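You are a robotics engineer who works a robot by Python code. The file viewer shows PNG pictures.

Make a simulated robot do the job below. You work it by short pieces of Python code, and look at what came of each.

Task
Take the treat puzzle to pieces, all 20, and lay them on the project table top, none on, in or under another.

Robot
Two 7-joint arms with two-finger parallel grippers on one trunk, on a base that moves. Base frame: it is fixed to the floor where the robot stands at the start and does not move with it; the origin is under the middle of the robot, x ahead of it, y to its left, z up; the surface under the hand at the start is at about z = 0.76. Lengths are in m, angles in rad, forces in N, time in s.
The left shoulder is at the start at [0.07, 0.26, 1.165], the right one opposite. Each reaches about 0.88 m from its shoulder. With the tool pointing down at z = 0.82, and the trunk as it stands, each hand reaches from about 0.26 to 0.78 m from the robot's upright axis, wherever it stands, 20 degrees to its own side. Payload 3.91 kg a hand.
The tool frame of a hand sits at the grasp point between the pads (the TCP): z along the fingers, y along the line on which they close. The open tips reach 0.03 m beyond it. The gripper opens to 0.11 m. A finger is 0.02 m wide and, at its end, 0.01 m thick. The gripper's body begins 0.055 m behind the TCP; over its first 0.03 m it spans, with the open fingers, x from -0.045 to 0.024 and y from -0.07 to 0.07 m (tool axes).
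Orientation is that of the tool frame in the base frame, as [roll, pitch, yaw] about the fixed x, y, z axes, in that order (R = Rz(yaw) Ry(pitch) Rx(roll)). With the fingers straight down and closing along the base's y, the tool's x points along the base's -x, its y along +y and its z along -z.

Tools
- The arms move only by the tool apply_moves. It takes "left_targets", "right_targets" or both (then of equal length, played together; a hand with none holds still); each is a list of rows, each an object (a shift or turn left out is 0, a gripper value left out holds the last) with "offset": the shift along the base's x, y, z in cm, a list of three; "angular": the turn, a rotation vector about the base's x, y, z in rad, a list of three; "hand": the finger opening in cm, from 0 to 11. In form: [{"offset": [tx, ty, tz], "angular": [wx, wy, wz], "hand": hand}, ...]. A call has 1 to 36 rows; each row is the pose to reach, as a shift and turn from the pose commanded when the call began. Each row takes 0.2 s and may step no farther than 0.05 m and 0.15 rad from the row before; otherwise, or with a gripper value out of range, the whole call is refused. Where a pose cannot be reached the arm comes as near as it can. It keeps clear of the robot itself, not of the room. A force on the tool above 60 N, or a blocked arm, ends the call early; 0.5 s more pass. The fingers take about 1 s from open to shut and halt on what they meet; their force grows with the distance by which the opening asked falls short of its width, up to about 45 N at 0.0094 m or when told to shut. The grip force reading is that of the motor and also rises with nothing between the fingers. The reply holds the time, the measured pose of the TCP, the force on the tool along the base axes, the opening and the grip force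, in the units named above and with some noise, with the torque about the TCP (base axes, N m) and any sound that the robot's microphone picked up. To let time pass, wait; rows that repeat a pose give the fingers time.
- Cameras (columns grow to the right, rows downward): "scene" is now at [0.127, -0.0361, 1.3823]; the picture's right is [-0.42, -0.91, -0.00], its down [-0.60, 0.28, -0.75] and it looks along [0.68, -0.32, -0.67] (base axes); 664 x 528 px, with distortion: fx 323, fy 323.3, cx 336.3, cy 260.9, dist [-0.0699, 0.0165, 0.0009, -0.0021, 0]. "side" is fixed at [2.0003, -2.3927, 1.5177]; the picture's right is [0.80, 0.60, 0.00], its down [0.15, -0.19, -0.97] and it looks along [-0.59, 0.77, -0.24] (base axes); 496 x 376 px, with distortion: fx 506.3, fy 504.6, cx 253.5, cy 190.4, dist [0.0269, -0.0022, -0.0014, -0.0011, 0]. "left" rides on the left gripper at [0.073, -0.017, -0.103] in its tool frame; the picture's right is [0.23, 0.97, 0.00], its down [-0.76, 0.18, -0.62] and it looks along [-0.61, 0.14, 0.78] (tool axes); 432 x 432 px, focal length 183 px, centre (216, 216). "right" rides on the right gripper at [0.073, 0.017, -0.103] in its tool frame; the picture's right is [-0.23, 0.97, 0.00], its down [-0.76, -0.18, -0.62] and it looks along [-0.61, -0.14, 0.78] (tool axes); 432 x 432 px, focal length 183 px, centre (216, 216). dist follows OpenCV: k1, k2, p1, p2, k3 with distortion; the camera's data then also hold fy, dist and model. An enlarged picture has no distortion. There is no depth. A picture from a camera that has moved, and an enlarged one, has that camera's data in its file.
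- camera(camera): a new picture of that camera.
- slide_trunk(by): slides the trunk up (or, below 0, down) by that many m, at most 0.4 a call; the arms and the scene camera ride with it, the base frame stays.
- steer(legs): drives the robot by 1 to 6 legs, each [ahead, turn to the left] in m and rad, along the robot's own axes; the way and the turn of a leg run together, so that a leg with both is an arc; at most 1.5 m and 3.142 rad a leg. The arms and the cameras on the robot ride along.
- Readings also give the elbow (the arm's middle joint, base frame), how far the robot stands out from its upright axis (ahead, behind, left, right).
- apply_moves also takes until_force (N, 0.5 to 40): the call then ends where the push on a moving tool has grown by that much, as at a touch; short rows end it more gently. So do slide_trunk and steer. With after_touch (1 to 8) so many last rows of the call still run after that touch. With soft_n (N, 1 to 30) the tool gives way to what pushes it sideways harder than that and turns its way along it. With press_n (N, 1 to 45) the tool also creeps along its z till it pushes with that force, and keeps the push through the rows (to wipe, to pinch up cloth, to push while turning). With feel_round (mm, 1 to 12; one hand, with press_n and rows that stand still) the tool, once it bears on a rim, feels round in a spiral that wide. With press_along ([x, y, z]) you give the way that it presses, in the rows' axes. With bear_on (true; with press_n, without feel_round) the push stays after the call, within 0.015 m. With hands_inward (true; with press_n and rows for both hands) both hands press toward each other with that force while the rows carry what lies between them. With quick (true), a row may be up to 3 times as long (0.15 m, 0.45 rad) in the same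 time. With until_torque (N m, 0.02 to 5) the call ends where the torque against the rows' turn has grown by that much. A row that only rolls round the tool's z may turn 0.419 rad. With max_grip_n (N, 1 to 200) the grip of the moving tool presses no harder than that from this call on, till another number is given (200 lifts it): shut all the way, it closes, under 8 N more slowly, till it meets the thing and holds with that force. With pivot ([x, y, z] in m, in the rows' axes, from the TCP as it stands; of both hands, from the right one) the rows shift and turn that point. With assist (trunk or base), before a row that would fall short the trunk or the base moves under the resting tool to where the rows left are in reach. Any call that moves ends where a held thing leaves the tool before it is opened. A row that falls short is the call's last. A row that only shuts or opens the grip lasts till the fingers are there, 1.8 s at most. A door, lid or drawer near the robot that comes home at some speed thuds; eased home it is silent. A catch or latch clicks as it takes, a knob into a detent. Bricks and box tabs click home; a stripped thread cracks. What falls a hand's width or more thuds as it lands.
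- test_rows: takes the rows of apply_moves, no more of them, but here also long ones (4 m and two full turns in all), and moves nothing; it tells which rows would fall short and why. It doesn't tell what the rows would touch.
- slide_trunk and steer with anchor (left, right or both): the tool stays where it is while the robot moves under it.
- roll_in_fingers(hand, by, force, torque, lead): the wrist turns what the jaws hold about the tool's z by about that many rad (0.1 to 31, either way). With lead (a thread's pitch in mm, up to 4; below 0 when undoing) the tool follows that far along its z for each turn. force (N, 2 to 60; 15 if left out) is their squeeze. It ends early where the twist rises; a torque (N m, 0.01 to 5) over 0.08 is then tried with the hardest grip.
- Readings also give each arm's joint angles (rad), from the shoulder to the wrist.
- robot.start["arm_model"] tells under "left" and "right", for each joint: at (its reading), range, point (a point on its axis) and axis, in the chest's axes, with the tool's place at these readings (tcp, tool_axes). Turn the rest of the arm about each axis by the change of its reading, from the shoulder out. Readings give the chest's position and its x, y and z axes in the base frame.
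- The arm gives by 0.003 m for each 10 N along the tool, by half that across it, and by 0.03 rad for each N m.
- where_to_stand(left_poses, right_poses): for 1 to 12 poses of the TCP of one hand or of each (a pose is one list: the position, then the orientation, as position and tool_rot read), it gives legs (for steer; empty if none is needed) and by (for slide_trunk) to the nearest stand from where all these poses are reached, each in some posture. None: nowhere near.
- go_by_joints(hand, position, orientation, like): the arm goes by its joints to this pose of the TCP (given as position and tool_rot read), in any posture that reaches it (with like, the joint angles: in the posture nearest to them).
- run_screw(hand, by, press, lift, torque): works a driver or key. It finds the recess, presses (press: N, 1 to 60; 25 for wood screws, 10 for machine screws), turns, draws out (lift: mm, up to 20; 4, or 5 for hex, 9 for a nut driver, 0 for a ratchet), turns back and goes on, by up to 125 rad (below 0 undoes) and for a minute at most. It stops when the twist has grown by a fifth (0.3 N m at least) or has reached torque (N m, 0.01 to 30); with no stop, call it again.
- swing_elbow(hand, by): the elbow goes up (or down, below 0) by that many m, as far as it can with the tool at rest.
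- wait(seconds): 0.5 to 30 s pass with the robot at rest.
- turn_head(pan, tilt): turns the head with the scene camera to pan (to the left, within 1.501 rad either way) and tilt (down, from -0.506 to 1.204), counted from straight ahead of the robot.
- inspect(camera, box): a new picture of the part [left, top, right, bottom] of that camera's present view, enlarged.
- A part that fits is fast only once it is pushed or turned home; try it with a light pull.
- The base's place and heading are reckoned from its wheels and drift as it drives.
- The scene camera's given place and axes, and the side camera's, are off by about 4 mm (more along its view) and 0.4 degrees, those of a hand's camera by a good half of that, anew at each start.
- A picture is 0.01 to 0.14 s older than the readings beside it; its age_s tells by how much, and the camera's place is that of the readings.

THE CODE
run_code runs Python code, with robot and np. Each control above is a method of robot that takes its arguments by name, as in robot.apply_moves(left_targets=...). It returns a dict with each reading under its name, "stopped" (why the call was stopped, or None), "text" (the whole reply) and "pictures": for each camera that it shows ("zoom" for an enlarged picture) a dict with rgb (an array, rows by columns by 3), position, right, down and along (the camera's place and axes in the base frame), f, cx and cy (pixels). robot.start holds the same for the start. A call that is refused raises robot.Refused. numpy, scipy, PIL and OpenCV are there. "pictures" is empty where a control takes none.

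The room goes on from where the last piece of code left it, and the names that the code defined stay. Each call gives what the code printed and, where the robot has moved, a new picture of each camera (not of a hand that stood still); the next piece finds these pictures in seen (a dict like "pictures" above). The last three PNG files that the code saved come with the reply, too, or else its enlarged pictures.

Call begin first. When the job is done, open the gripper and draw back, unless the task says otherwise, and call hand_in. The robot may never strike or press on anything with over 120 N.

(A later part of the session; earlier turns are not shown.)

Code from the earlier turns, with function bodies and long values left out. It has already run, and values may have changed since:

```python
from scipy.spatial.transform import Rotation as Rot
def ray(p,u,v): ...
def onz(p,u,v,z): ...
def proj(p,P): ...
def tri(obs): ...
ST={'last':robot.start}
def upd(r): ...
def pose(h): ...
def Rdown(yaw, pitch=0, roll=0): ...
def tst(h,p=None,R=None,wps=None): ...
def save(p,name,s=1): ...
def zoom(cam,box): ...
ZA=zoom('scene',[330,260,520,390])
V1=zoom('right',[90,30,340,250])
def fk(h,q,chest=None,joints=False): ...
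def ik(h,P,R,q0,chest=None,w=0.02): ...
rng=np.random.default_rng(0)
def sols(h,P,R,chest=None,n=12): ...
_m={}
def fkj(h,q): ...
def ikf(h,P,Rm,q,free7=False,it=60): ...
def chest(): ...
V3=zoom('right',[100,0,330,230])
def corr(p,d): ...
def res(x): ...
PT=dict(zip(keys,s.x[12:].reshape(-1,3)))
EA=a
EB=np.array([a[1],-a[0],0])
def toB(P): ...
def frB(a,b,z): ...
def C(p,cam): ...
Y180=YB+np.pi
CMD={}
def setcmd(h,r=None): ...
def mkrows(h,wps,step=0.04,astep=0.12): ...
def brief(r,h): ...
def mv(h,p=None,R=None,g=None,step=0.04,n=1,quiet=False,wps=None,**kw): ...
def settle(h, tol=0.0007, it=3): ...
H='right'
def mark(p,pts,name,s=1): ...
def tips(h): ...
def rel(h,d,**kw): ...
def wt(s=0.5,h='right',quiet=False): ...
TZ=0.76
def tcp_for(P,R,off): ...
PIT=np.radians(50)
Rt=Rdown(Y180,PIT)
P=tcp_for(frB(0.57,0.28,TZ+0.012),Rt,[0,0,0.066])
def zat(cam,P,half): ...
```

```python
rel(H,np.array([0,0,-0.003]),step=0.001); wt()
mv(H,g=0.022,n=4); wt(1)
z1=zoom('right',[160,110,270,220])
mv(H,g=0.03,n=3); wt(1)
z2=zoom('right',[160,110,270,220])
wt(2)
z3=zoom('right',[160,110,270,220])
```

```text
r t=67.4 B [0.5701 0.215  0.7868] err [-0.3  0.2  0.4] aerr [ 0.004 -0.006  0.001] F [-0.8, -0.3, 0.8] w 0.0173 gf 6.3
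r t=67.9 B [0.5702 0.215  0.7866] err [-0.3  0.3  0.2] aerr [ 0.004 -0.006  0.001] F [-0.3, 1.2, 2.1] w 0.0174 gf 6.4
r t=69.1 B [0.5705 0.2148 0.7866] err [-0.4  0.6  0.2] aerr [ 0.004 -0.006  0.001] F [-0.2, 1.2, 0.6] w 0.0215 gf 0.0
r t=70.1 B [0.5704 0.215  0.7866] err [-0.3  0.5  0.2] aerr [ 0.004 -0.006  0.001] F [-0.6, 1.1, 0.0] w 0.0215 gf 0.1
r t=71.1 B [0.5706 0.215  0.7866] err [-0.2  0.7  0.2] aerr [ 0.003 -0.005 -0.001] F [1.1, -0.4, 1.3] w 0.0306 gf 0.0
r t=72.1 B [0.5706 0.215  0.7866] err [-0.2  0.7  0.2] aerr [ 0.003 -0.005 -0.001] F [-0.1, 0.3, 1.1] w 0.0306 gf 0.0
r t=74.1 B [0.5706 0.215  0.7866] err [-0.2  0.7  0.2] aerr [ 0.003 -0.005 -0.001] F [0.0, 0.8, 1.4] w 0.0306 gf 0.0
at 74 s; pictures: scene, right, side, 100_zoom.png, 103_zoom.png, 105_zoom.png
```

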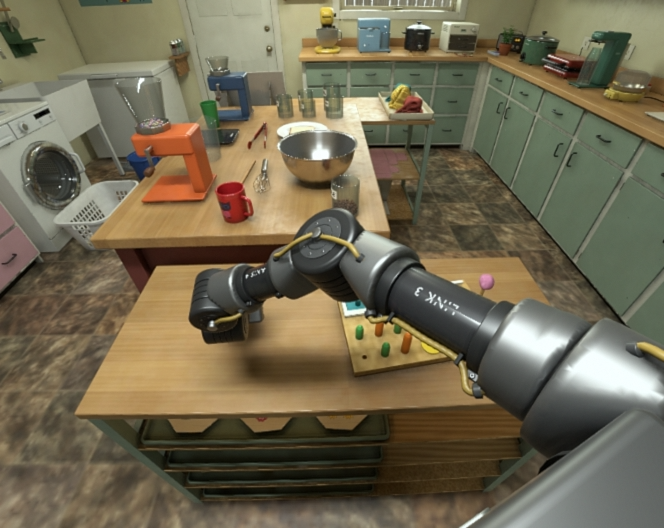

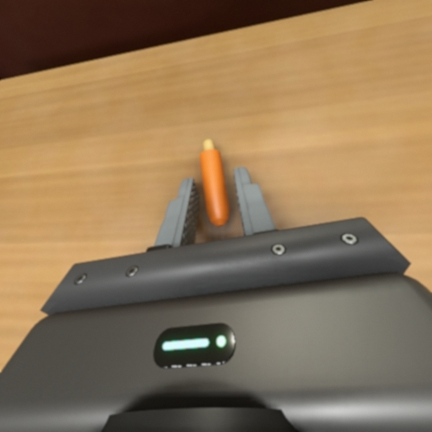

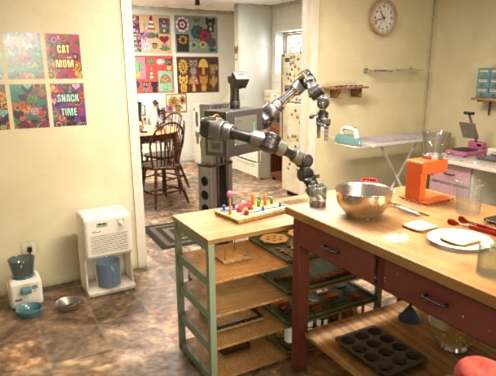

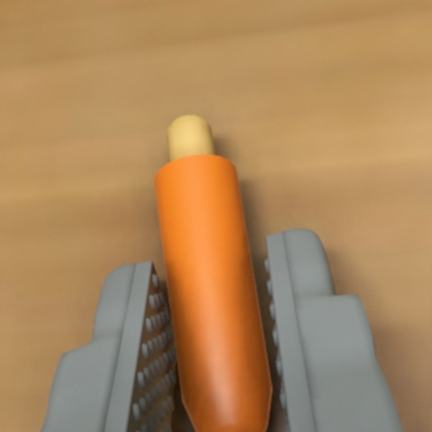

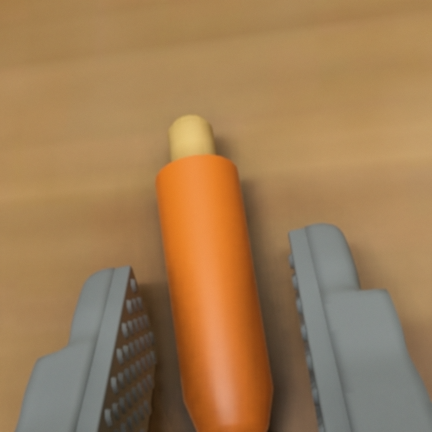

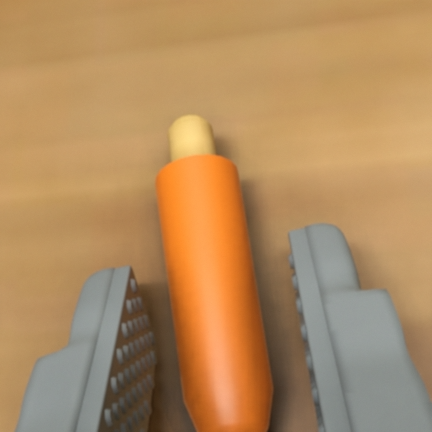

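```python
SAFE=0.915
def goto(P,R=None,g=None,**kw):
    return mv(H,P,R,g,quiet=True,**kw)
def over(a,b,z,R,g=None,safe=SAFE):
    p,_=CMD[H]; wps=[]
    if p[2]<safe-0.002: wps.append(dict(p=[p[0],p[1],safe],step=0.03))
    wps.append(dict(p=frB(a,b,safe),R=R,g=g))
    mv(H,wps=wps,quiet=True)
    if z<safe: mv(H,frB(a,b,z),step=0.02,quiet=True)
def fix(P=None,tol=0.0008):
    # trim the rest error in free air
    if P is None: P=CMD[H][0].copy()
    wt(0.5,quiet=True); pm,_=pose(H); e=P-pm
    if np.linalg.norm(e)>tol:
        mv(H,CMD[H][0]+e,n=2,quiet=True); wt(0.5,quiet=True)
    brief(ST['last'],H)
def resync():
    wt(0.5,quiet=True); CMD[H]=(pose(H)[0],CMD[H][1])
def grip(f=15):
    mv(H,g=0.0,n=2,max_grip_n=f,quiet=True); r=wt(0.8); return r
def relieve(r,axis):
    F=np.array(r[H+'_force'])@axis
    if abs(F)>1.8:
        rel(H,axis*np.clip(F*0.00025,-0.002,0.002),n=2,quiet=True); r=wt(0.5)
    return r
rel(H,np.array([0,0,0.04])-EB*0.01,step=0.01,quiet=True)
over(0.224,0.031,0.882,Rdown(Y180),g=0.030); fix()
W=C(zoom('right',[150,100,280,230]),'right'); mark(W,[PT[k] for k in ('o2','g1','g3','o3')]+tips(H),'a.png',1.2)
mv(H,frB(0.224,0.031,0.843),step=0.012,quiet=True); fix(frB(0.224,0.031,0.843))
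r=grip(15); r=relieve(r,EA)
p=CMD[H][0]
mv(H,p+[0,0,0.005],Rdown(Y180+0.3),step=0.001); wt()
```

```text
r t=81.2 B [0.2233 0.0314 0.8825] err [-0.9 -0.8  0.7] aerr [-0.001 -0.003 -0.002] F [0.0, 0.6, 0.0] w 0.0306 gf 0.1
r t=84.1 B [0.225  0.0301 0.8431] err [ 0.5  0.6 -0.1] aerr [-0.001 -0.003 -0.002] F [0.0, -0.6, 0.1] w 0.0306 gf 0.1
r t=86.2 B [0.225  0.0299 0.8434] err [0.3 0.7 0.2] aerr [-0.001 -0.001 -0.002] F [0.5, -0.5, -0.3] w 0.0167 gf 11.7
r t=87.7 B [0.2229 0.0296 0.8466] err [-0.5 -1.3 -1.6] aerr [-0.003  0.004 -0.002] F [-1.0, -1.5, -7.6] w 0.0166 gf 13.1
r t=88.2 B [0.2229 0.0298 0.8467] err [-0.3 -1.3 -1.5] aerr [-0.003  0.004  0.   ] F [-0.8, -1.5, -6.7] w 0.0166 gf 13.5
at 88 s; pictures: scene, right, side, a.png
```

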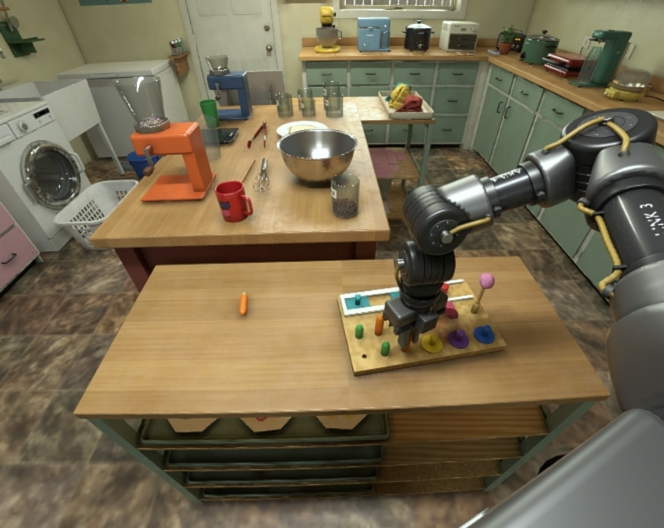

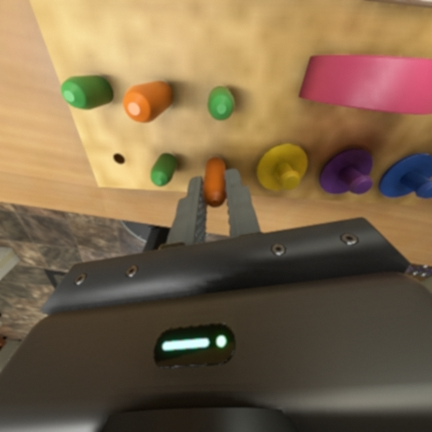

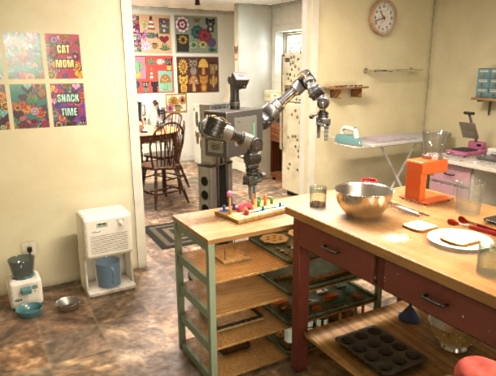

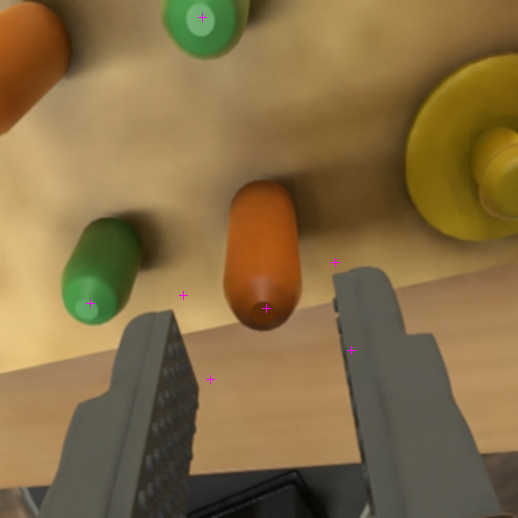

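```python
ZC=zoom('scene',[330,260,520,390])
a=np.hstack([ZA['rgb'][330:460,40:200],ZC['rgb'][330:460,40:200]])
b=np.hstack([ZA['rgb'][280:410,490:650],ZC['rgb'][280:410,490:650]])
save(np.vstack([a,b]),'a.png',3)
save(ZC,'b.png')
print(ZA['position'],ZC['position'],ZA['along'],ZC['along'])
z=zoom('side',[210,180,293,243]); save(z,'c.png',1.5)
```

```text
[ 0.1271 -0.0354  1.3823] [ 0.1275 -0.0365  1.3792] [ 0.6769 -0.3154 -0.665 ] [ 0.6767 -0.3149 -0.6655]
at 88 s; pictures: a.png, b.png, c.png
```

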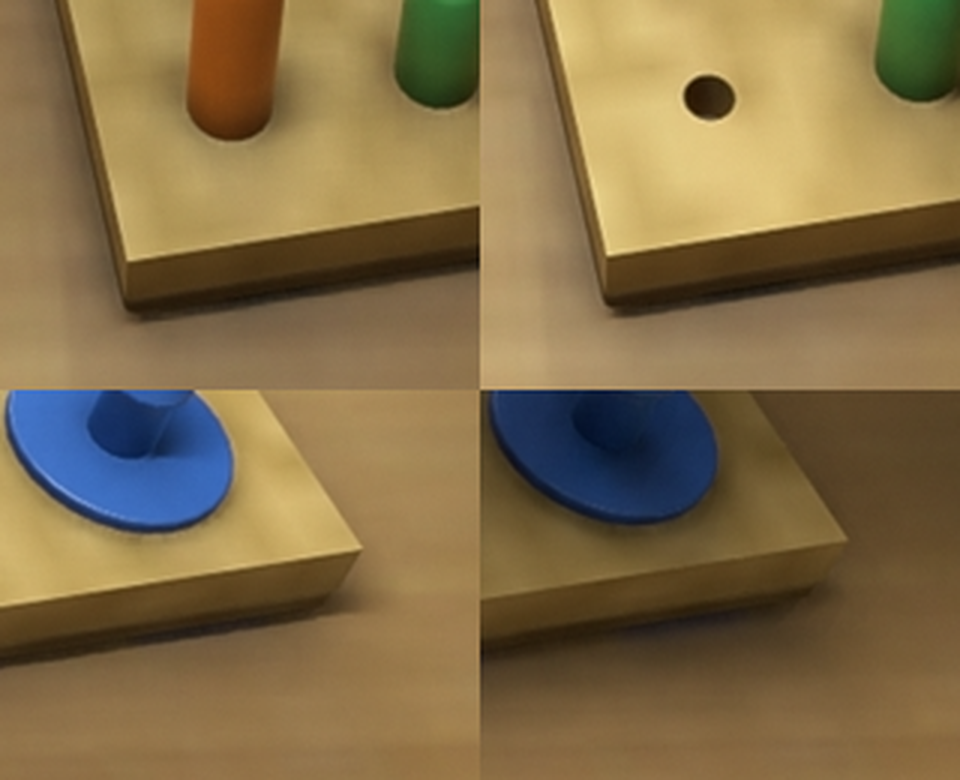

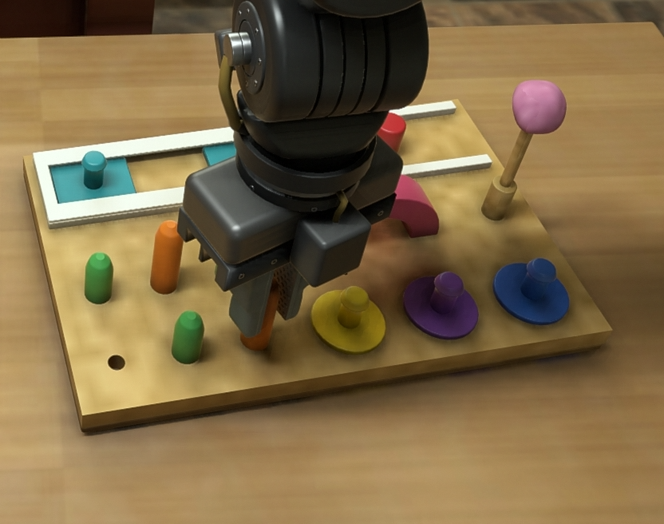

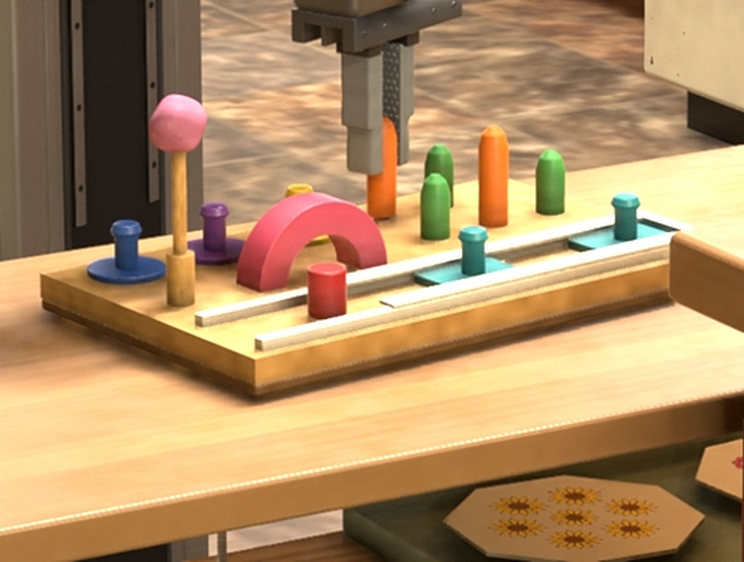

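```python
def lay(a,b,L,d=0.018,yaw=None,zf=0.7868,back=0.014,pit=None,f=4):
    yaw=Y180 if yaw is None else yaw; pit=PIT if pit is None else pit
    R=Rdown(yaw,pit); out=R.apply([0,0,1]); out[2]=0; out/=np.linalg.norm(out)
    P=tcp_for(frB(a,b,TZ+0.008),R,[0,0,L])
    p,_=CMD[H]; hi=max(SAFE,p[2])
    mid=np.array([P[0],P[1],hi-0.015])
    wps=[dict(p=[p[0],p[1],hi],step=0.03),dict(p=mid,R=R)]
    mv(H,wps=wps,quiet=True)
    mv(H,P,step=0.015,quiet=True)
    mv(H,g=0.0,n=2,max_grip_n=f,quiet=True); fix(P)
    off=CMD[H][0]-P
    E=P-out*back; E[2]=zf+0.003
    mv(H,E+off,step=0.002,quiet=True); wt(0.5,quiet=True)
    dz=zf-pose(H)[0][2]
    rel(H,[0,0,dz],step=0.001,quiet=True); wt(0.5)
    mv(H,g=d+0.004,n=4,quiet=True); wt(0.8,quiet=True)
    mv(H,g=d+0.012,n=3,quiet=True); wt(0.8,quiet=True)
    z=zoom('right',[160,110,270,220])
    rel(H,np.array([0,0,0.04])-out*0.01,step=0.01,quiet=True)
    return z
p=CMD[H][0]
mv(H,p+[0,0,0.014],Rdown(Y180),step=0.002); wt()
z=lay(0.515,0.28,0.073)
```

```text
r t=89.9 B [0.2238 0.0301 0.8621] err [ 0.2 -0.5 -0.1] aerr [ 0.005 -0.002 -0.001] F [-1.2, 0.1, -0.3] w 0.0167 gf 12.8
   >> heard: pop
r t=90.4 B [0.2238 0.0301 0.862 ] err [ 0.2 -0.5 -0.2] aerr [ 0.005 -0.003  0.001] F [0.1, 0.9, -0.5] w 0.0167 gf 13.4
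r t=97.1 B [0.5146 0.2229 0.8145] err [ 0.5 -0.5  0.4] aerr [ 0.    -0.005 -0.001] F [0.3, -0.2, -0.5] w 0.0172 gf 6.4
r t=102.5 B [0.5145 0.2077 0.787 ] err [-0.7 -0.3  1.9] aerr [ 0.001 -0.004 -0.002] F [-1.4, -0.1, 3.7] w 0.0172 gf 7.4
at 109 s; pictures: scene, right, side, 141_zoom.png
```

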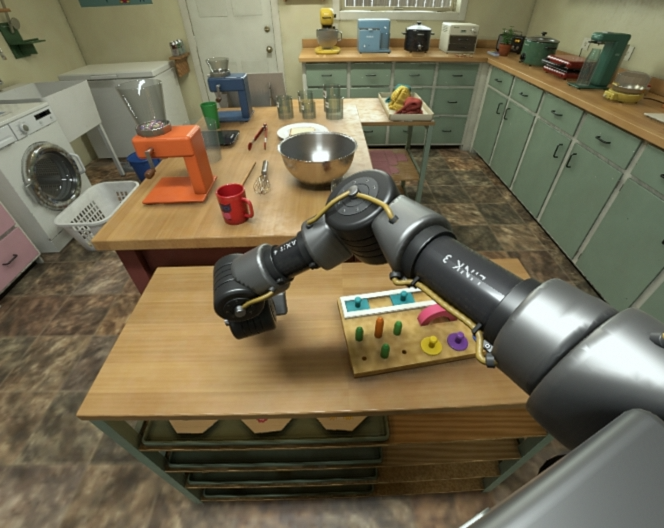

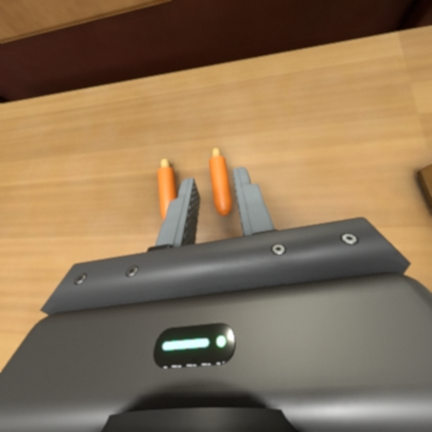

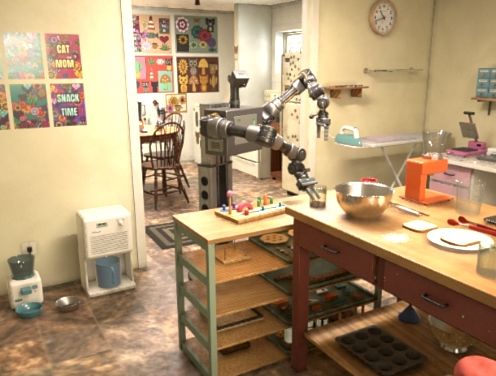

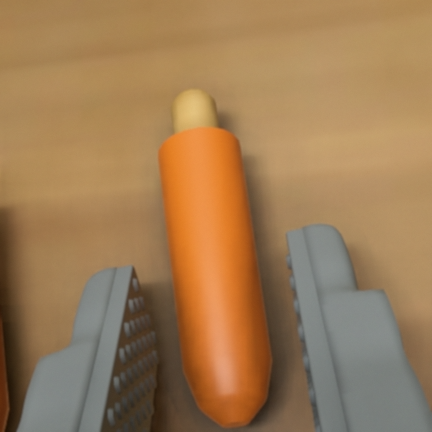

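```python
def pull(key,a,b,zt,yaw=None,g=0.030,f=15,hover=0.04,up=0.02,tw=0.0):
    yaw=Y180 if yaw is None else yaw
    over(a,b,zt+hover,Rdown(yaw),g=g); fix(frB(a,b,zt+hover))
    W=C(zoom('right',[150,100,280,230]),'right'); mark(W,[PT[key]],'a.png',1)
    rel(H,[0,0,-hover],step=0.012,quiet=True); fix(frB(a,b,zt))
    r=grip(f); r=relieve(r,Rdown(yaw).apply([0,1,0]))
    p=CMD[H][0].copy()
    r=mv(H,p+[0,0,0.006],Rdown(yaw+tw),step=0.002)
    assert abs(r[H+'_force'][2])<14
    r=mv(H,p+[0,0,up],Rdown(yaw),step=0.002); r=wt()
    assert abs(r[H+'_force'][2])<3 and r[H+'_grip_width']>0.005
pull('o3',0.2684,0.083,0.840)
z=lay(0.46,0.28,0.070,zf=0.7876)
```

```text
r t=114.2 B [0.2671 0.0816 0.8802] err [-0.9 -1.6  0. ] aerr [ 0.003  0.    -0.006] F [0.1, -0.3, -0.2] w 0.0296 gf 0.1
r t=117.1 B [0.269  0.084  0.8391] err [-0.6 -0.6  0.5] aerr [ 0.003  0.    -0.006] F [-0.5, 0.2, 0.3] w 0.0296 gf 0.1
r t=119.6 B [0.2678 0.0844 0.839 ] err [-0.5 -1.8  0.4] aerr [ 0.001  0.003 -0.002] F [-0.4, -2.1, 0.6] w 0.0168 gf 14.0
r t=120.8 B [0.2677 0.0842 0.839 ] err [-0.5 -1.4  0.4] aerr [ 0.    -0.001 -0.002] F [-0.8, -0.2, 0.7] w 0.0168 gf 12.8
r t=121.8 B [0.2684 0.0843 0.842 ] err [-0.3 -0.7 -2.6] aerr [ 0.001  0.003 -0.002] F [-1.3, -0.7, -6.1] w 0.0168 gf 12.5
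r t=123.5 B [0.2693 0.0836 0.8592] err [-0.7  0.3  0.6] aerr [ 0.    -0.001 -0.001] F [0.4, 0.5, -0.3] w 0.0168 gf 12.3
   >> heard: pop
r t=124.0 B [0.2692 0.0837 0.8591] err [-0.6  0.2  0.5] aerr [ 0.    -0.001 -0.001] F [-1.2, -0.2, 0.7] w 0.0168 gf 12.5
r t=129.6 B [0.4599 0.2259 0.8124] err [-0.5  0.  -0.6] aerr [ 0.002 -0.005 -0.006] F [0.0, 1.1, 0.6] w 0.0172 gf 5.8
r t=134.9 B [0.4594 0.2122 0.7884] err [-0.4 -0.5  1.1] aerr [ 0.001 -0.007 -0.003] F [-0.2, -0.5, 3.0] w 0.0172 gf 6.6
at 141 s; pictures: scene, right, side, a.png
```

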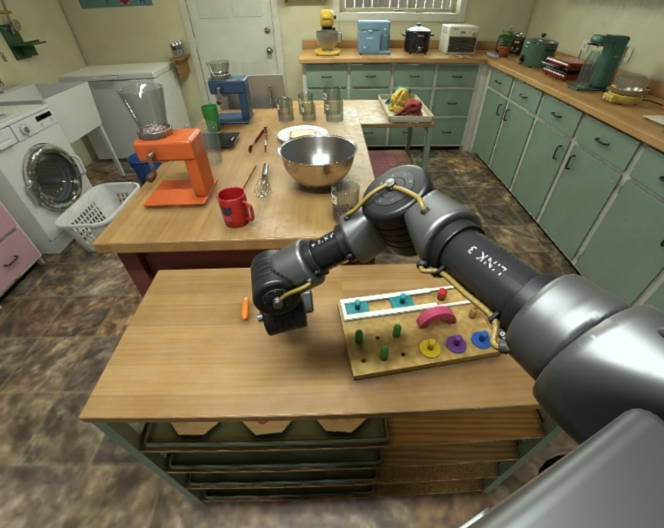

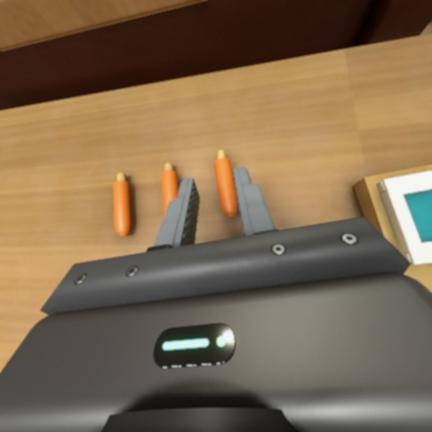

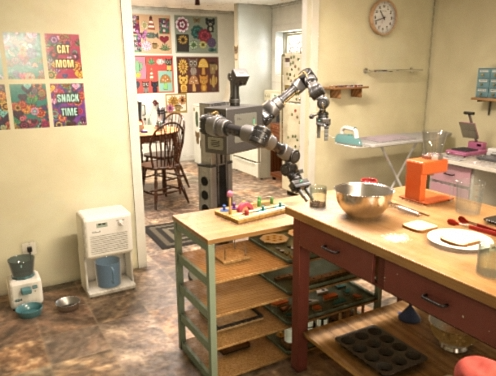

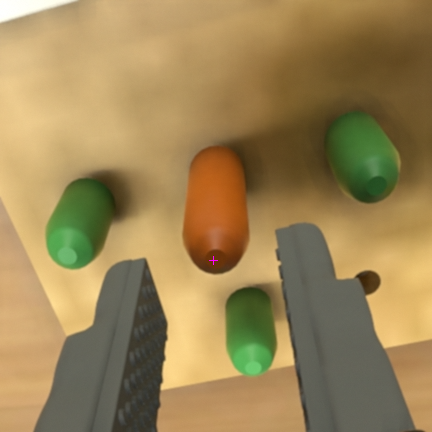

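```python
print(ST['last']['chest position'])
def reach(P,R):
    q,e,m,el=ikf('right',np.array(P)-chest(),R.as_matrix(),ST['last']['right_joint angles']); return q.round(2),round(e,4),round(m,2),(el+chest()).round(2)
for a in (0.46,0.515,0.57,0.62):
    print(a,reach(tcp_for(frB(a,0.175,TZ+0.004),Rt,[0,0,0.047]),Rt))
pull('g2',0.3124,0.083,0.818)
```

```text
[-0.0006, 0.0, 1.1809]
0.46 (array([ 1.48,  0.03, -2.2 ,  1.61, -1.29, -0.94,  0.46]), np.float64(0.0), np.float64(0.18), array([ 0.44, -0.25,  1.13]))
0.515 (array([ 1.43, -0.07, -2.11,  1.43, -1.29, -0.91,  0.35]), np.float64(0.0), np.float64(0.17), array([ 0.44, -0.21,  1.11]))
0.57 (array([ 1.26, -0.09, -1.77,  1.21, -1.29, -1.1 , -0.01]), np.float64(0.0), np.float64(0.18), array([ 0.42, -0.2 ,  1.06]))
0.62 (array([ 1.09, -0.12, -1.47,  1.08, -0.96, -1.33, -0.6 ]), np.float64(0.0), np.float64(0.28), array([ 0.4 , -0.18,  1.01]))
r t=146.3 B [0.3131 0.0823 0.8593] err [-0.   1.3  0.4] aerr [ 0.006  0.    -0.002] F [-0.3, 1.0, -0.7] w 0.0304 gf 0.0
r t=149.2 B [0.3134 0.0816 0.8173] err [-1.2 -0.4 -1.1] aerr [ 0.006  0.    -0.002] F [-0.4, -0.1, -0.2] w 0.0304 gf 0.0
r t=151.7 B [0.3135 0.0838 0.8176] err [ 1.  -0.9 -0.8] aerr [-0.     0.001 -0.005] F [-1.7, -1.9, 0.9] w 0.0172 gf 13.7
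r t=152.7 B [0.3135 0.0838 0.8176] err [ 1.1 -0.3 -0.8] aerr [ 0.002  0.001 -0.004] F [-1.1, -2.6, -0.1] w 0.0172 gf 13.4
r t=153.6 B [0.3108 0.0824 0.8223] err [-1.  -2.5 -2.1] aerr [ 0.003  0.    -0.004] F [0.1, -2.8, -6.6] w 0.0171 gf 12.7
r t=155.2 B [0.3133 0.0828 0.8385] err [ 0.  -0.2  0.1] aerr [ 0.003 -0.001 -0.002] F [-0.2, 0.0, -1.1] w 0.0171 gf 13.1
   >> heard: pop
r t=155.7 B [0.3123 0.0832 0.8395] err [ 0.2 -1.3  1.1] aerr [ 0.003 -0.001 -0.002] F [0.2, 0.1, -0.4] w 0.0171 gf 13.2
at 156 s; pictures: scene, right, side, a.png
```

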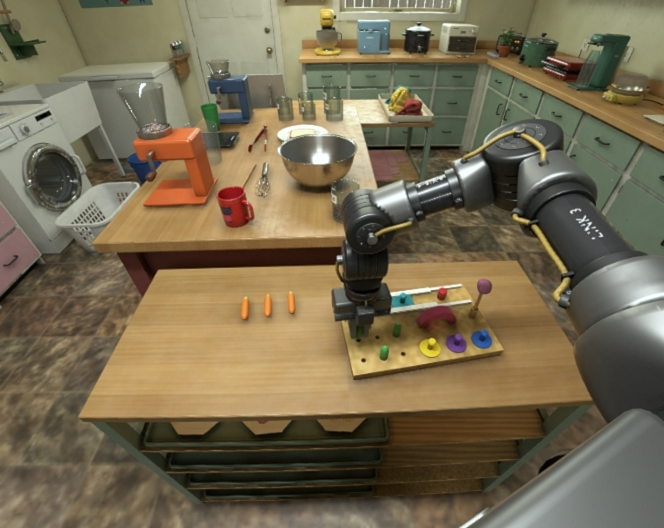

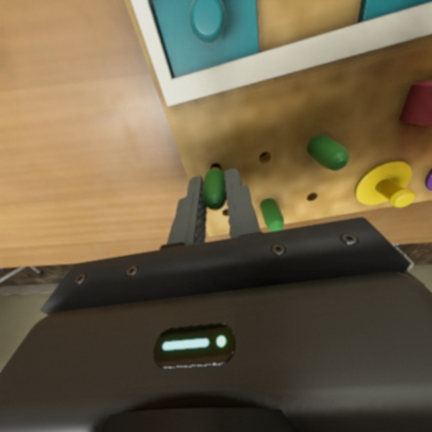

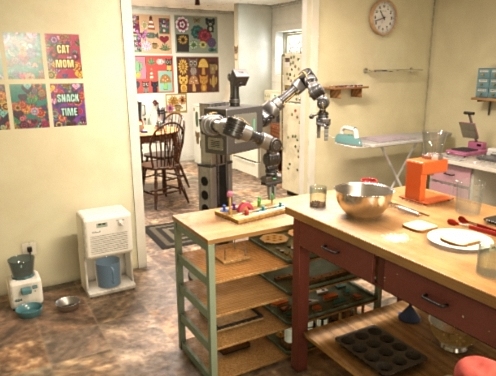

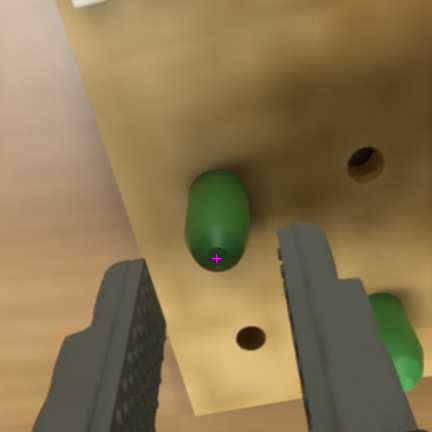

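```python
P55=np.radians(55)
print(reach(tcp_for(frB(0.60,0.18,TZ+0.004),Rdown(Y180,P55),[0,0,0.047]),Rdown(Y180,P55)))
z=lay(0.60,0.18,0.048,zf=0.7862,back=0.005,pit=P55)
```

```text
(array([ 1.1 , -0.08, -1.57,  1.16, -0.96, -1.38, -0.49]), np.float64(0.0), np.float64(0.32), array([ 0.4 , -0.2 ,  1.01]))
r t=162.6 B [0.6003 0.1414 0.7962] err [ 1.8 -1.6  1.3] aerr [ 0.002 -0.001 -0.003] F [-0.5, 0.2, 0.0] w 0.0175 gf 6.1
r t=166.2 B [0.6003 0.1335 0.786 ] err [-1.  -0.8  1.7] aerr [ 0.001 -0.005 -0.002] F [-1.1, -0.3, 2.9] w 0.0172 gf 6.3
at 172 s; pictures: scene, right, side, 208_zoom.png
```

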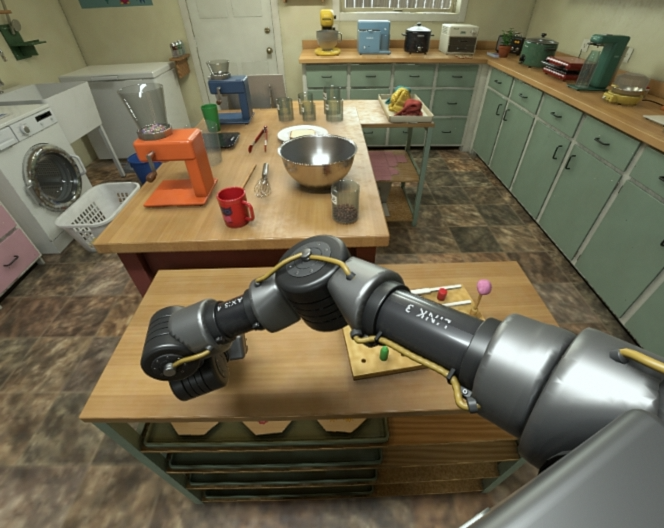

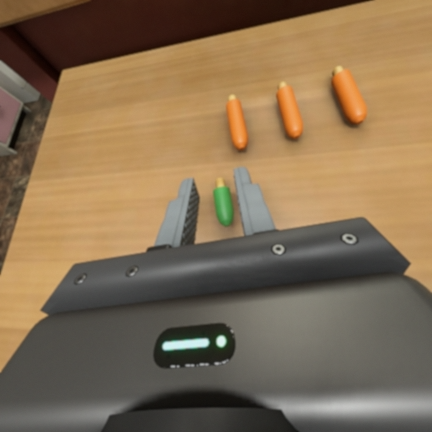

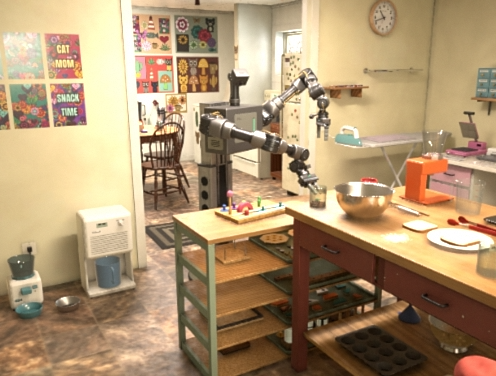

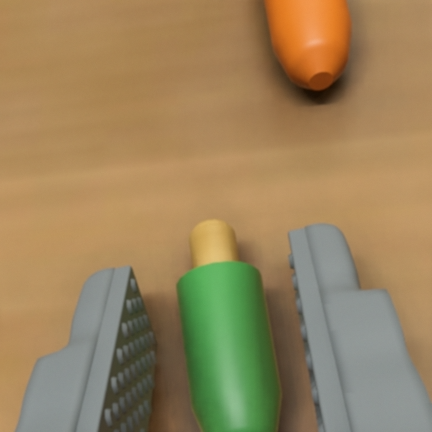

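```python
pull('g1',0.2683,0.031,0.818)
z=lay(0.545,0.18,0.048,zf=0.7866,back=0.005,pit=P55)
pull('g3',0.2245,0.083,0.818)
z=lay(0.49,0.18,0.048,zf=0.7866,back=0.005,pit=P55)
print(ST['last']['chest position'])
```

```text
r t=177.8 B [0.2695 0.0321 0.8571] err [-0.1  0.1 -1.6] aerr [ 0.005 -0.001 -0.002] F [0.0, 0.2, -0.2] w 0.0305 gf 0.1
r t=180.8 B [0.2685 0.0306 0.8186] err [0.2 0.5 0.4] aerr [ 0.005 -0.001 -0.002] F [0.1, 0.2, 0.6] w 0.0305 gf 0.1
r t=183.4 B [0.2675 0.031  0.8187] err [ 0.3 -0.5  0.5] aerr [ 0.005 -0.001 -0.002] F [-0.9, -0.4, -0.3] w 0.0171 gf 12.5
r t=184.5 B [0.2687 0.0312 0.8227] err [ 0.8  0.6 -1.5] aerr [0.005 0.003 0.   ] F [-0.3, 0.4, -6.4] w 0.0171 gf 12.6
r t=186.2 B [0.2668 0.0293 0.8386] err [-1.5 -0.8  0.4] aerr [ 0.004 -0.001  0.   ] F [0.9, 0.2, -0.6] w 0.0171 gf 13.2
   >> heard: pop
r t=186.7 B [0.2676 0.0298 0.8378] err [-0.8 -0.1 -0.4] aerr [ 0.004 -0.001  0.   ] F [-0.1, 0.2, -0.3] w 0.0171 gf 12.8
r t=193.9 B [0.5458 0.1389 0.797 ] err [-1.5 -0.8  0.3] aerr [ 0.    -0.    -0.004] F [0.0, -0.4, 0.0] w 0.0173 gf 6.4
r t=196.9 B [0.5474 0.1346 0.788 ] err [-0.3  0.6  1.2] aerr [ 0.    -0.003 -0.006] F [0.0, 0.1, 1.7] w 0.0173 gf 6.2
r t=207.8 B [0.2234 0.0829 0.8581] err [ 0.2 -1.7  1.1] aerr [ 0.004 -0.002  0.002] F [0.5, -0.5, -0.8] w 0.03 gf 0.0
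r t=210.7 B [0.2241 0.0837 0.8183] err [ 1.  -1.3  0. ] aerr [ 0.004 -0.002  0.002] F [-0.5, -0.1, 1.1] w 0.03 gf 0.1
r t=213.1 B [0.2237 0.0841 0.8184] err [ 1.2 -1.8  0.1] aerr [0.003 0.    0.   ] F [-1.1, -0.5, 0.9] w 0.017 gf 11.5
r t=214.4 B [0.2246 0.0827 0.8238] err [ 0.1 -0.5 -0.5] aerr [-0.003  0.002 -0.003] F [-0.4, -3.0, -3.2] w 0.0169 gf 13.1
r t=216.1 B [0.2253 0.0822 0.8393] err [-0.2  0.3  1. ] aerr [ 0.001  0.001 -0.001] F [0.0, -0.4, 0.3] w 0.0169 gf 13.3
   >> heard: pop
r t=216.6 B [0.2252 0.0823 0.8392] err [-0.1  0.1  0.9] aerr [ 0.001  0.001 -0.003] F [1.1, -0.6, 0.6] w 0.0169 gf 13.4
r t=223.7 B [0.4903 0.1404 0.7951] err [0.2 0.8 0.2] aerr [-0.001  0.001 -0.002] F [0.0, -0.6, 0.4] w 0.0172 gf 6.1
r t=226.7 B [0.4899 0.1353 0.7873] err [-0.   0.5  2. ] aerr [-0.003 -0.004 -0.004] F [-0.7, -1.7, 4.7] w 0.0172 gf 6.6
[0.0, -0.0, 1.1832]
at 233 s; pictures: scene, right, side, a.png
```

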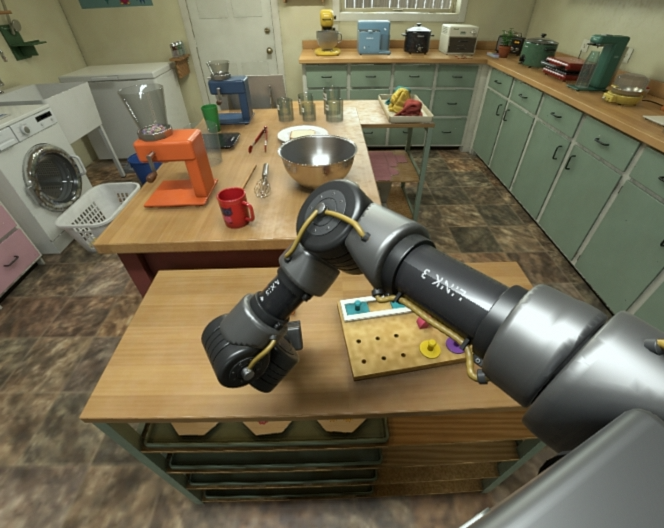

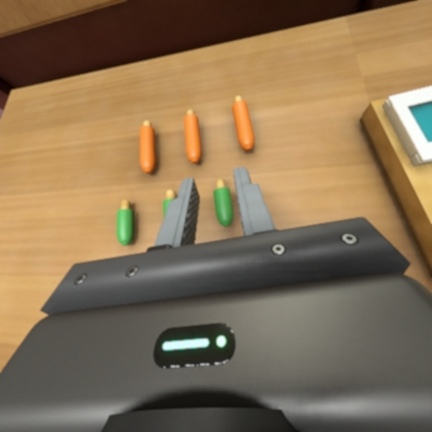

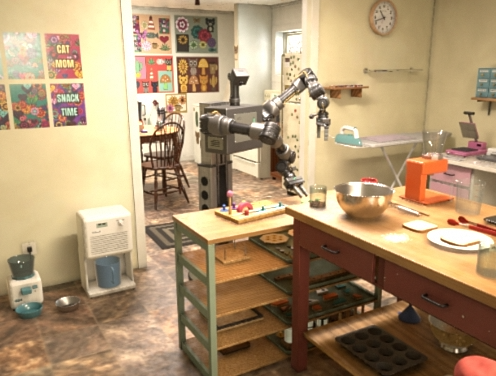

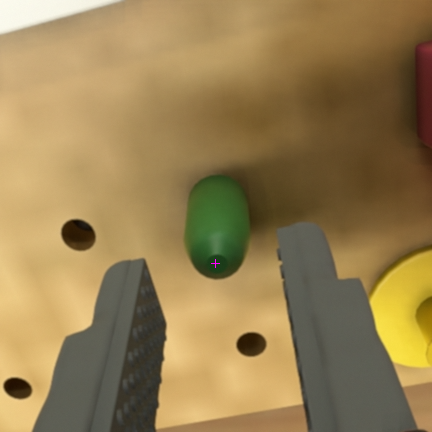

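```python
over(0.22,0.10,0.95,Rdown(Y180),g=0.06,safe=0.95)
mv(H,frB(0.12,0.10,0.95),Rdown(Y180+np.pi/2),quiet=True); wt()
print(ST['last']['right_joint angles'])
L1=zat('right',frB(0.027,0.1015,0.84),60)
L2=zat('scene',frB(0.027,0.1015,0.84),50)
L3=zat('side',frB(0.027,0.1015,0.84),30)
```

```text
r t=240.0 B [0.1194 0.1002 0.9518] err [ 0.1 -0.6  1.8] aerr [ 0.002  0.002 -0.009] F [-1.1, 0.3, -0.2] w 0.0601 gf 0.1
[2.119, 0.993, -2.293, 1.899, -1.243, 0.199, -2.035]
at 240 s; pictures: scene, right, side, 278_zoom.png, 280_zoom.png, 282_zoom.png
```

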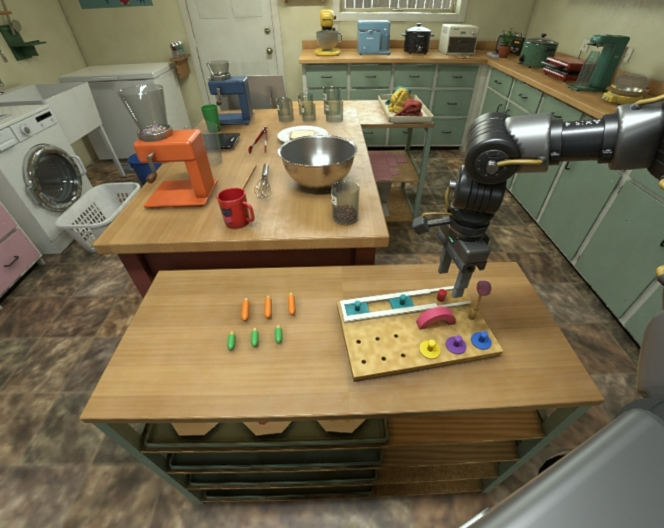

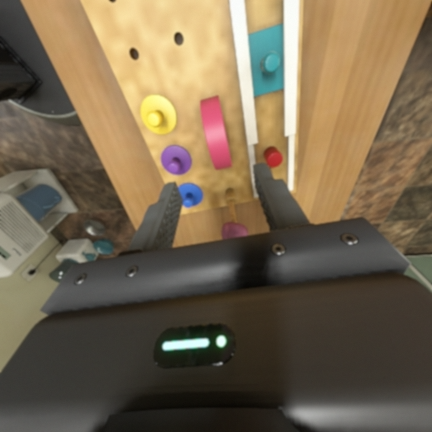

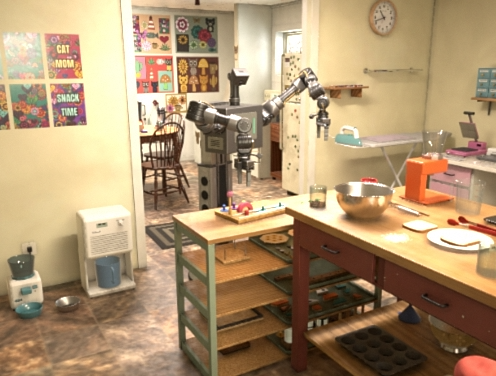

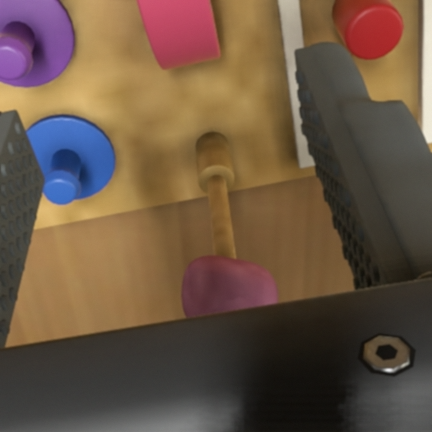

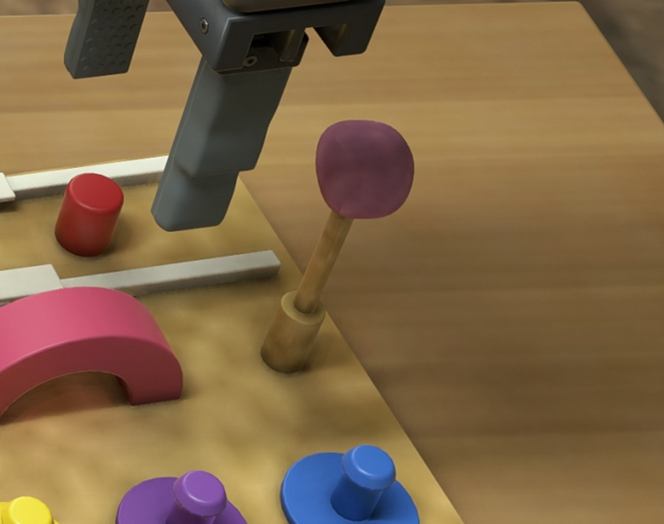

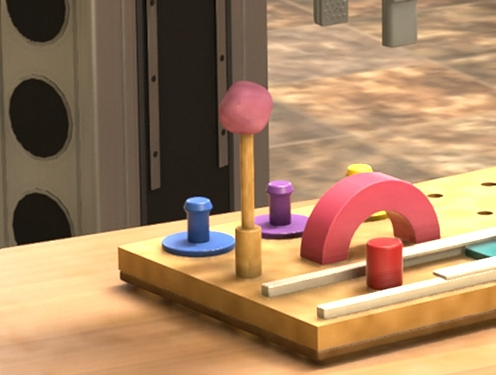

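```python
print(tri([(L2,365,169),(L3,246,107),(C(V3,'right'),225,191),(C(V1,'right'),132,276)]))
Pb=tri([(L2,365,169),(C(V3,'right'),225,191),(C(V1,'right'),132,276)])[0]; print(toB(Pb))
Ps=tri([(L2,303,307),(L1,216,178)]); print(toB(Ps[0]),Ps[1])
mv(H,frB(0.027,0.1015,0.955),Rdown(Y180),g=0.06,quiet=True); fix(frB(0.027,0.1015,0.955))
W=C(zoom('right',[140,90,290,240]),'right'); mark(W,[Pb,Ps[0]],'a.png',1.2)
rel(H,[0,0,-0.052],step=0.012,quiet=True); fix(frB(0.027,0.1015,0.903))
r=grip(15); r=relieve(r,EA)
r=rel(H,[0,0,0.006],step=0.002); wt()
L3=zat('side',frB(0.027,0.1015,0.84),30); save(L3,'b.png',1.3)
```

```text
(array([ 0.4414, -0.5303,  0.8893]), [0.0013, 0.0018, 0.002, 0.0006])
[0.0271 0.1014 0.8866]
[0.0264 0.1029 0.8117] [0.0006, 0.0006]
r t=245.2 B [0.0263 0.102  0.9565] err [ 0.8 -0.   0.3] aerr [ 0.002 -0.     0.   ] F [0.0, -0.3, -0.3] w 0.0601 gf 0.1
r t=248.4 B [0.028  0.1018 0.9032] err [0.5 0.1 0.9] aerr [0.002 0.002 0.   ] F [-0.3, 0.7, -0.5] w 0.0601 gf 0.1
r t=251.8 B [0.0282 0.1022 0.9036] err [0.9 0.2 1.3] aerr [0.004 0.001 0.   ] F [0.0, -0.1, 1.3] w 0.0331 gf 12.3
r t=252.9 B [0.0274 0.1025 0.9089] err [ 1.  -0.7  0.6] aerr [ 0.005  0.003 -0.001] F [0.7, 0.7, -0.7] w 0.0331 gf 12.5
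   >> heard: pop
r t=253.4 B [0.0275 0.1024 0.9089] err [ 0.9 -0.6  0.6] aerr [ 0.004  0.001 -0.001] F [1.0, 0.1, -0.7] w 0.0331 gf 12.6
at 253 s; pictures: scene, right, side, a.png, b.png
```

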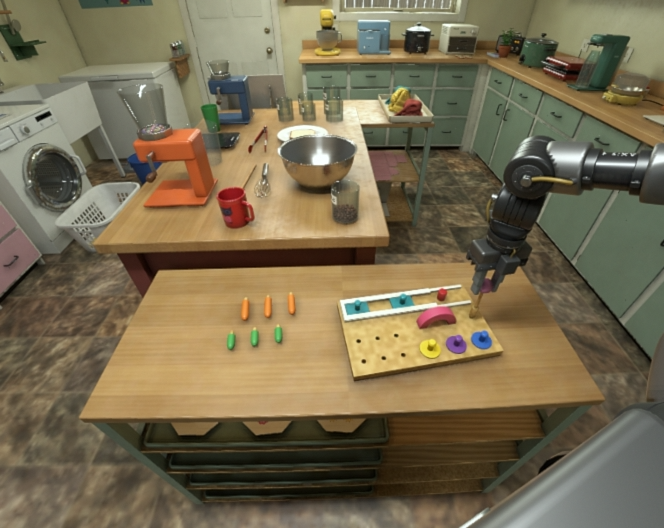

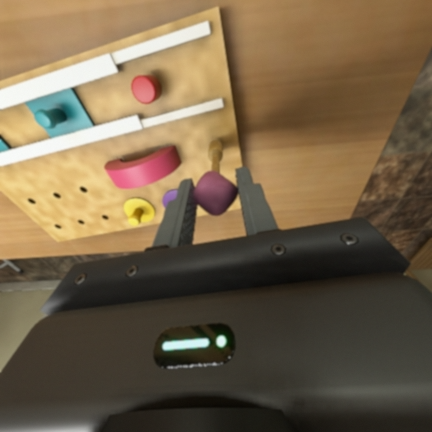

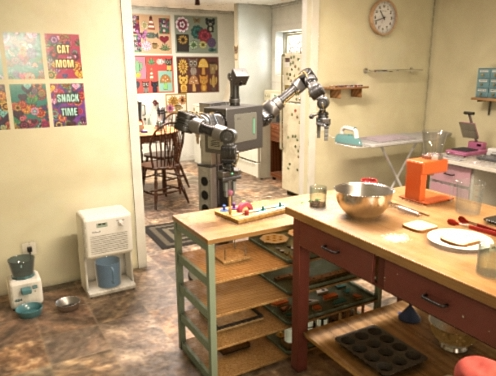

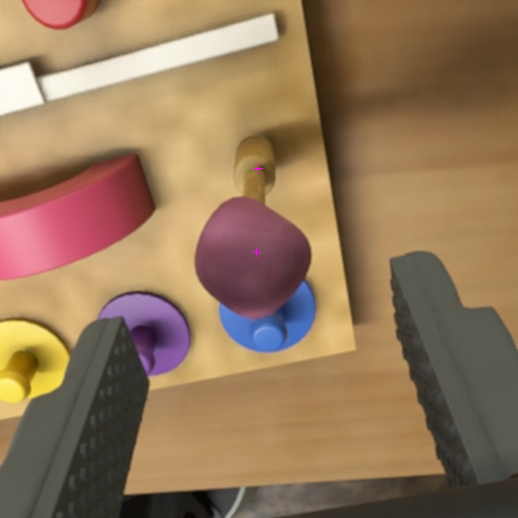

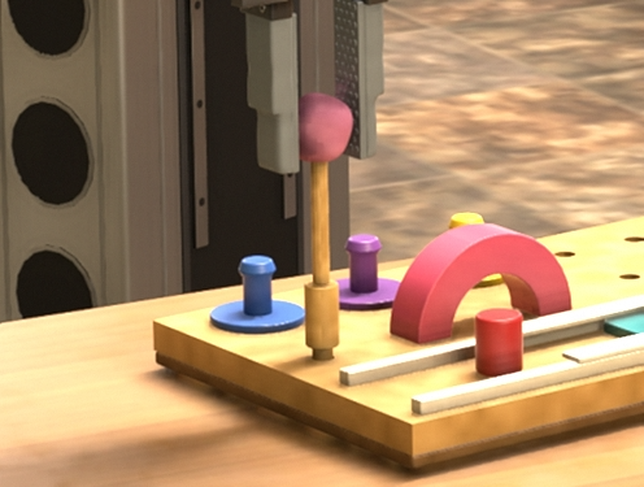

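```python
rel(H,[0,0,0.015],step=0.003); rel(H,[0,0,0.07],step=0.02)
def Rzx(z,x):
    z=np.array(z,float);z/=np.linalg.norm(z);x=np.array(x,float);x-=z*(x@z);x/=np.linalg.norm(x)
    return Rot.from_matrix(np.array([x,np.cross(z,x),z]).T)
print(ST['last']['left_joint angles'])
M=frB(0.53,0.06,0.89); print(M)
lo,hi=_m['left'][7].T
for az in (-20,-45,-70):
    az_=np.radians(az); R=Rzx([np.cos(az_),np.sin(az_),0],[0,0,1]); out=[]
    for i in range(15):
        q,e,m,el=ikf('left',M-chest(),R.as_matrix(),rng.uniform(lo,hi))
        if e<0.001 and not any(np.linalg.norm(q-o)<0.4 for o in out): out.append(q); print(az,q.round(2),round(m,2),(el+chest()).round(2))
L3=zat('side',pose(H)[0]-[0,0,0.06],30)
```

```text
r t=254.8 B [0.0281 0.1012 0.924 ] err [-0.1  0.3  0.7] aerr [ 0.004  0.001 -0.001] F [0.5, 0.2, 0.5] w 0.0331 gf 12.5
r t=256.2 B [0.0281 0.1003 0.9936] err [-1.   0.6  0.3] aerr [ 0.004  0.001 -0.001] F [1.1, -0.4, 0.0] w 0.0331 gf 12.1
[2.522, 0.648, -2.459, 2.007, -1.075, 0.555, -2.646]
[ 0.5352 -0.035   0.89  ]
-20 [ 1.45 -0.15 -2.31  1.78 -1.01 -1.83  0.13] 0.17 [0.44 0.18 1.12]
-20 [-0.03 -0.22 -0.56  1.84  0.22 -0.31  2.87] 0.13 [0.09 0.16 0.82]
-20 [ 0.64  0.17 -1.63  1.76  1.21 -0.59 -2.92] 0.09 [0.29 0.29 0.88]
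-45 [ 0.77  0.42 -1.6   1.82  0.61 -0.37 -2.44] 0.56 [0.32 0.39 0.92]
-45 [ 0.55  0.39 -1.25  1.83  0.35 -0.32 -2.57] 0.43 [0.27 0.38 0.88]
-70 [ 0.92  0.5  -1.59  1.67  0.23  0.12 -2.17] 0.83 [0.34 0.41 0.97]
-70 [ 0.53  0.38 -0.86  1.66 -0.4   0.1  -2.48] 0.52 [0.27 0.38 0.88]
at 256 s; pictures: scene, right, side, 303_zoom.png
```

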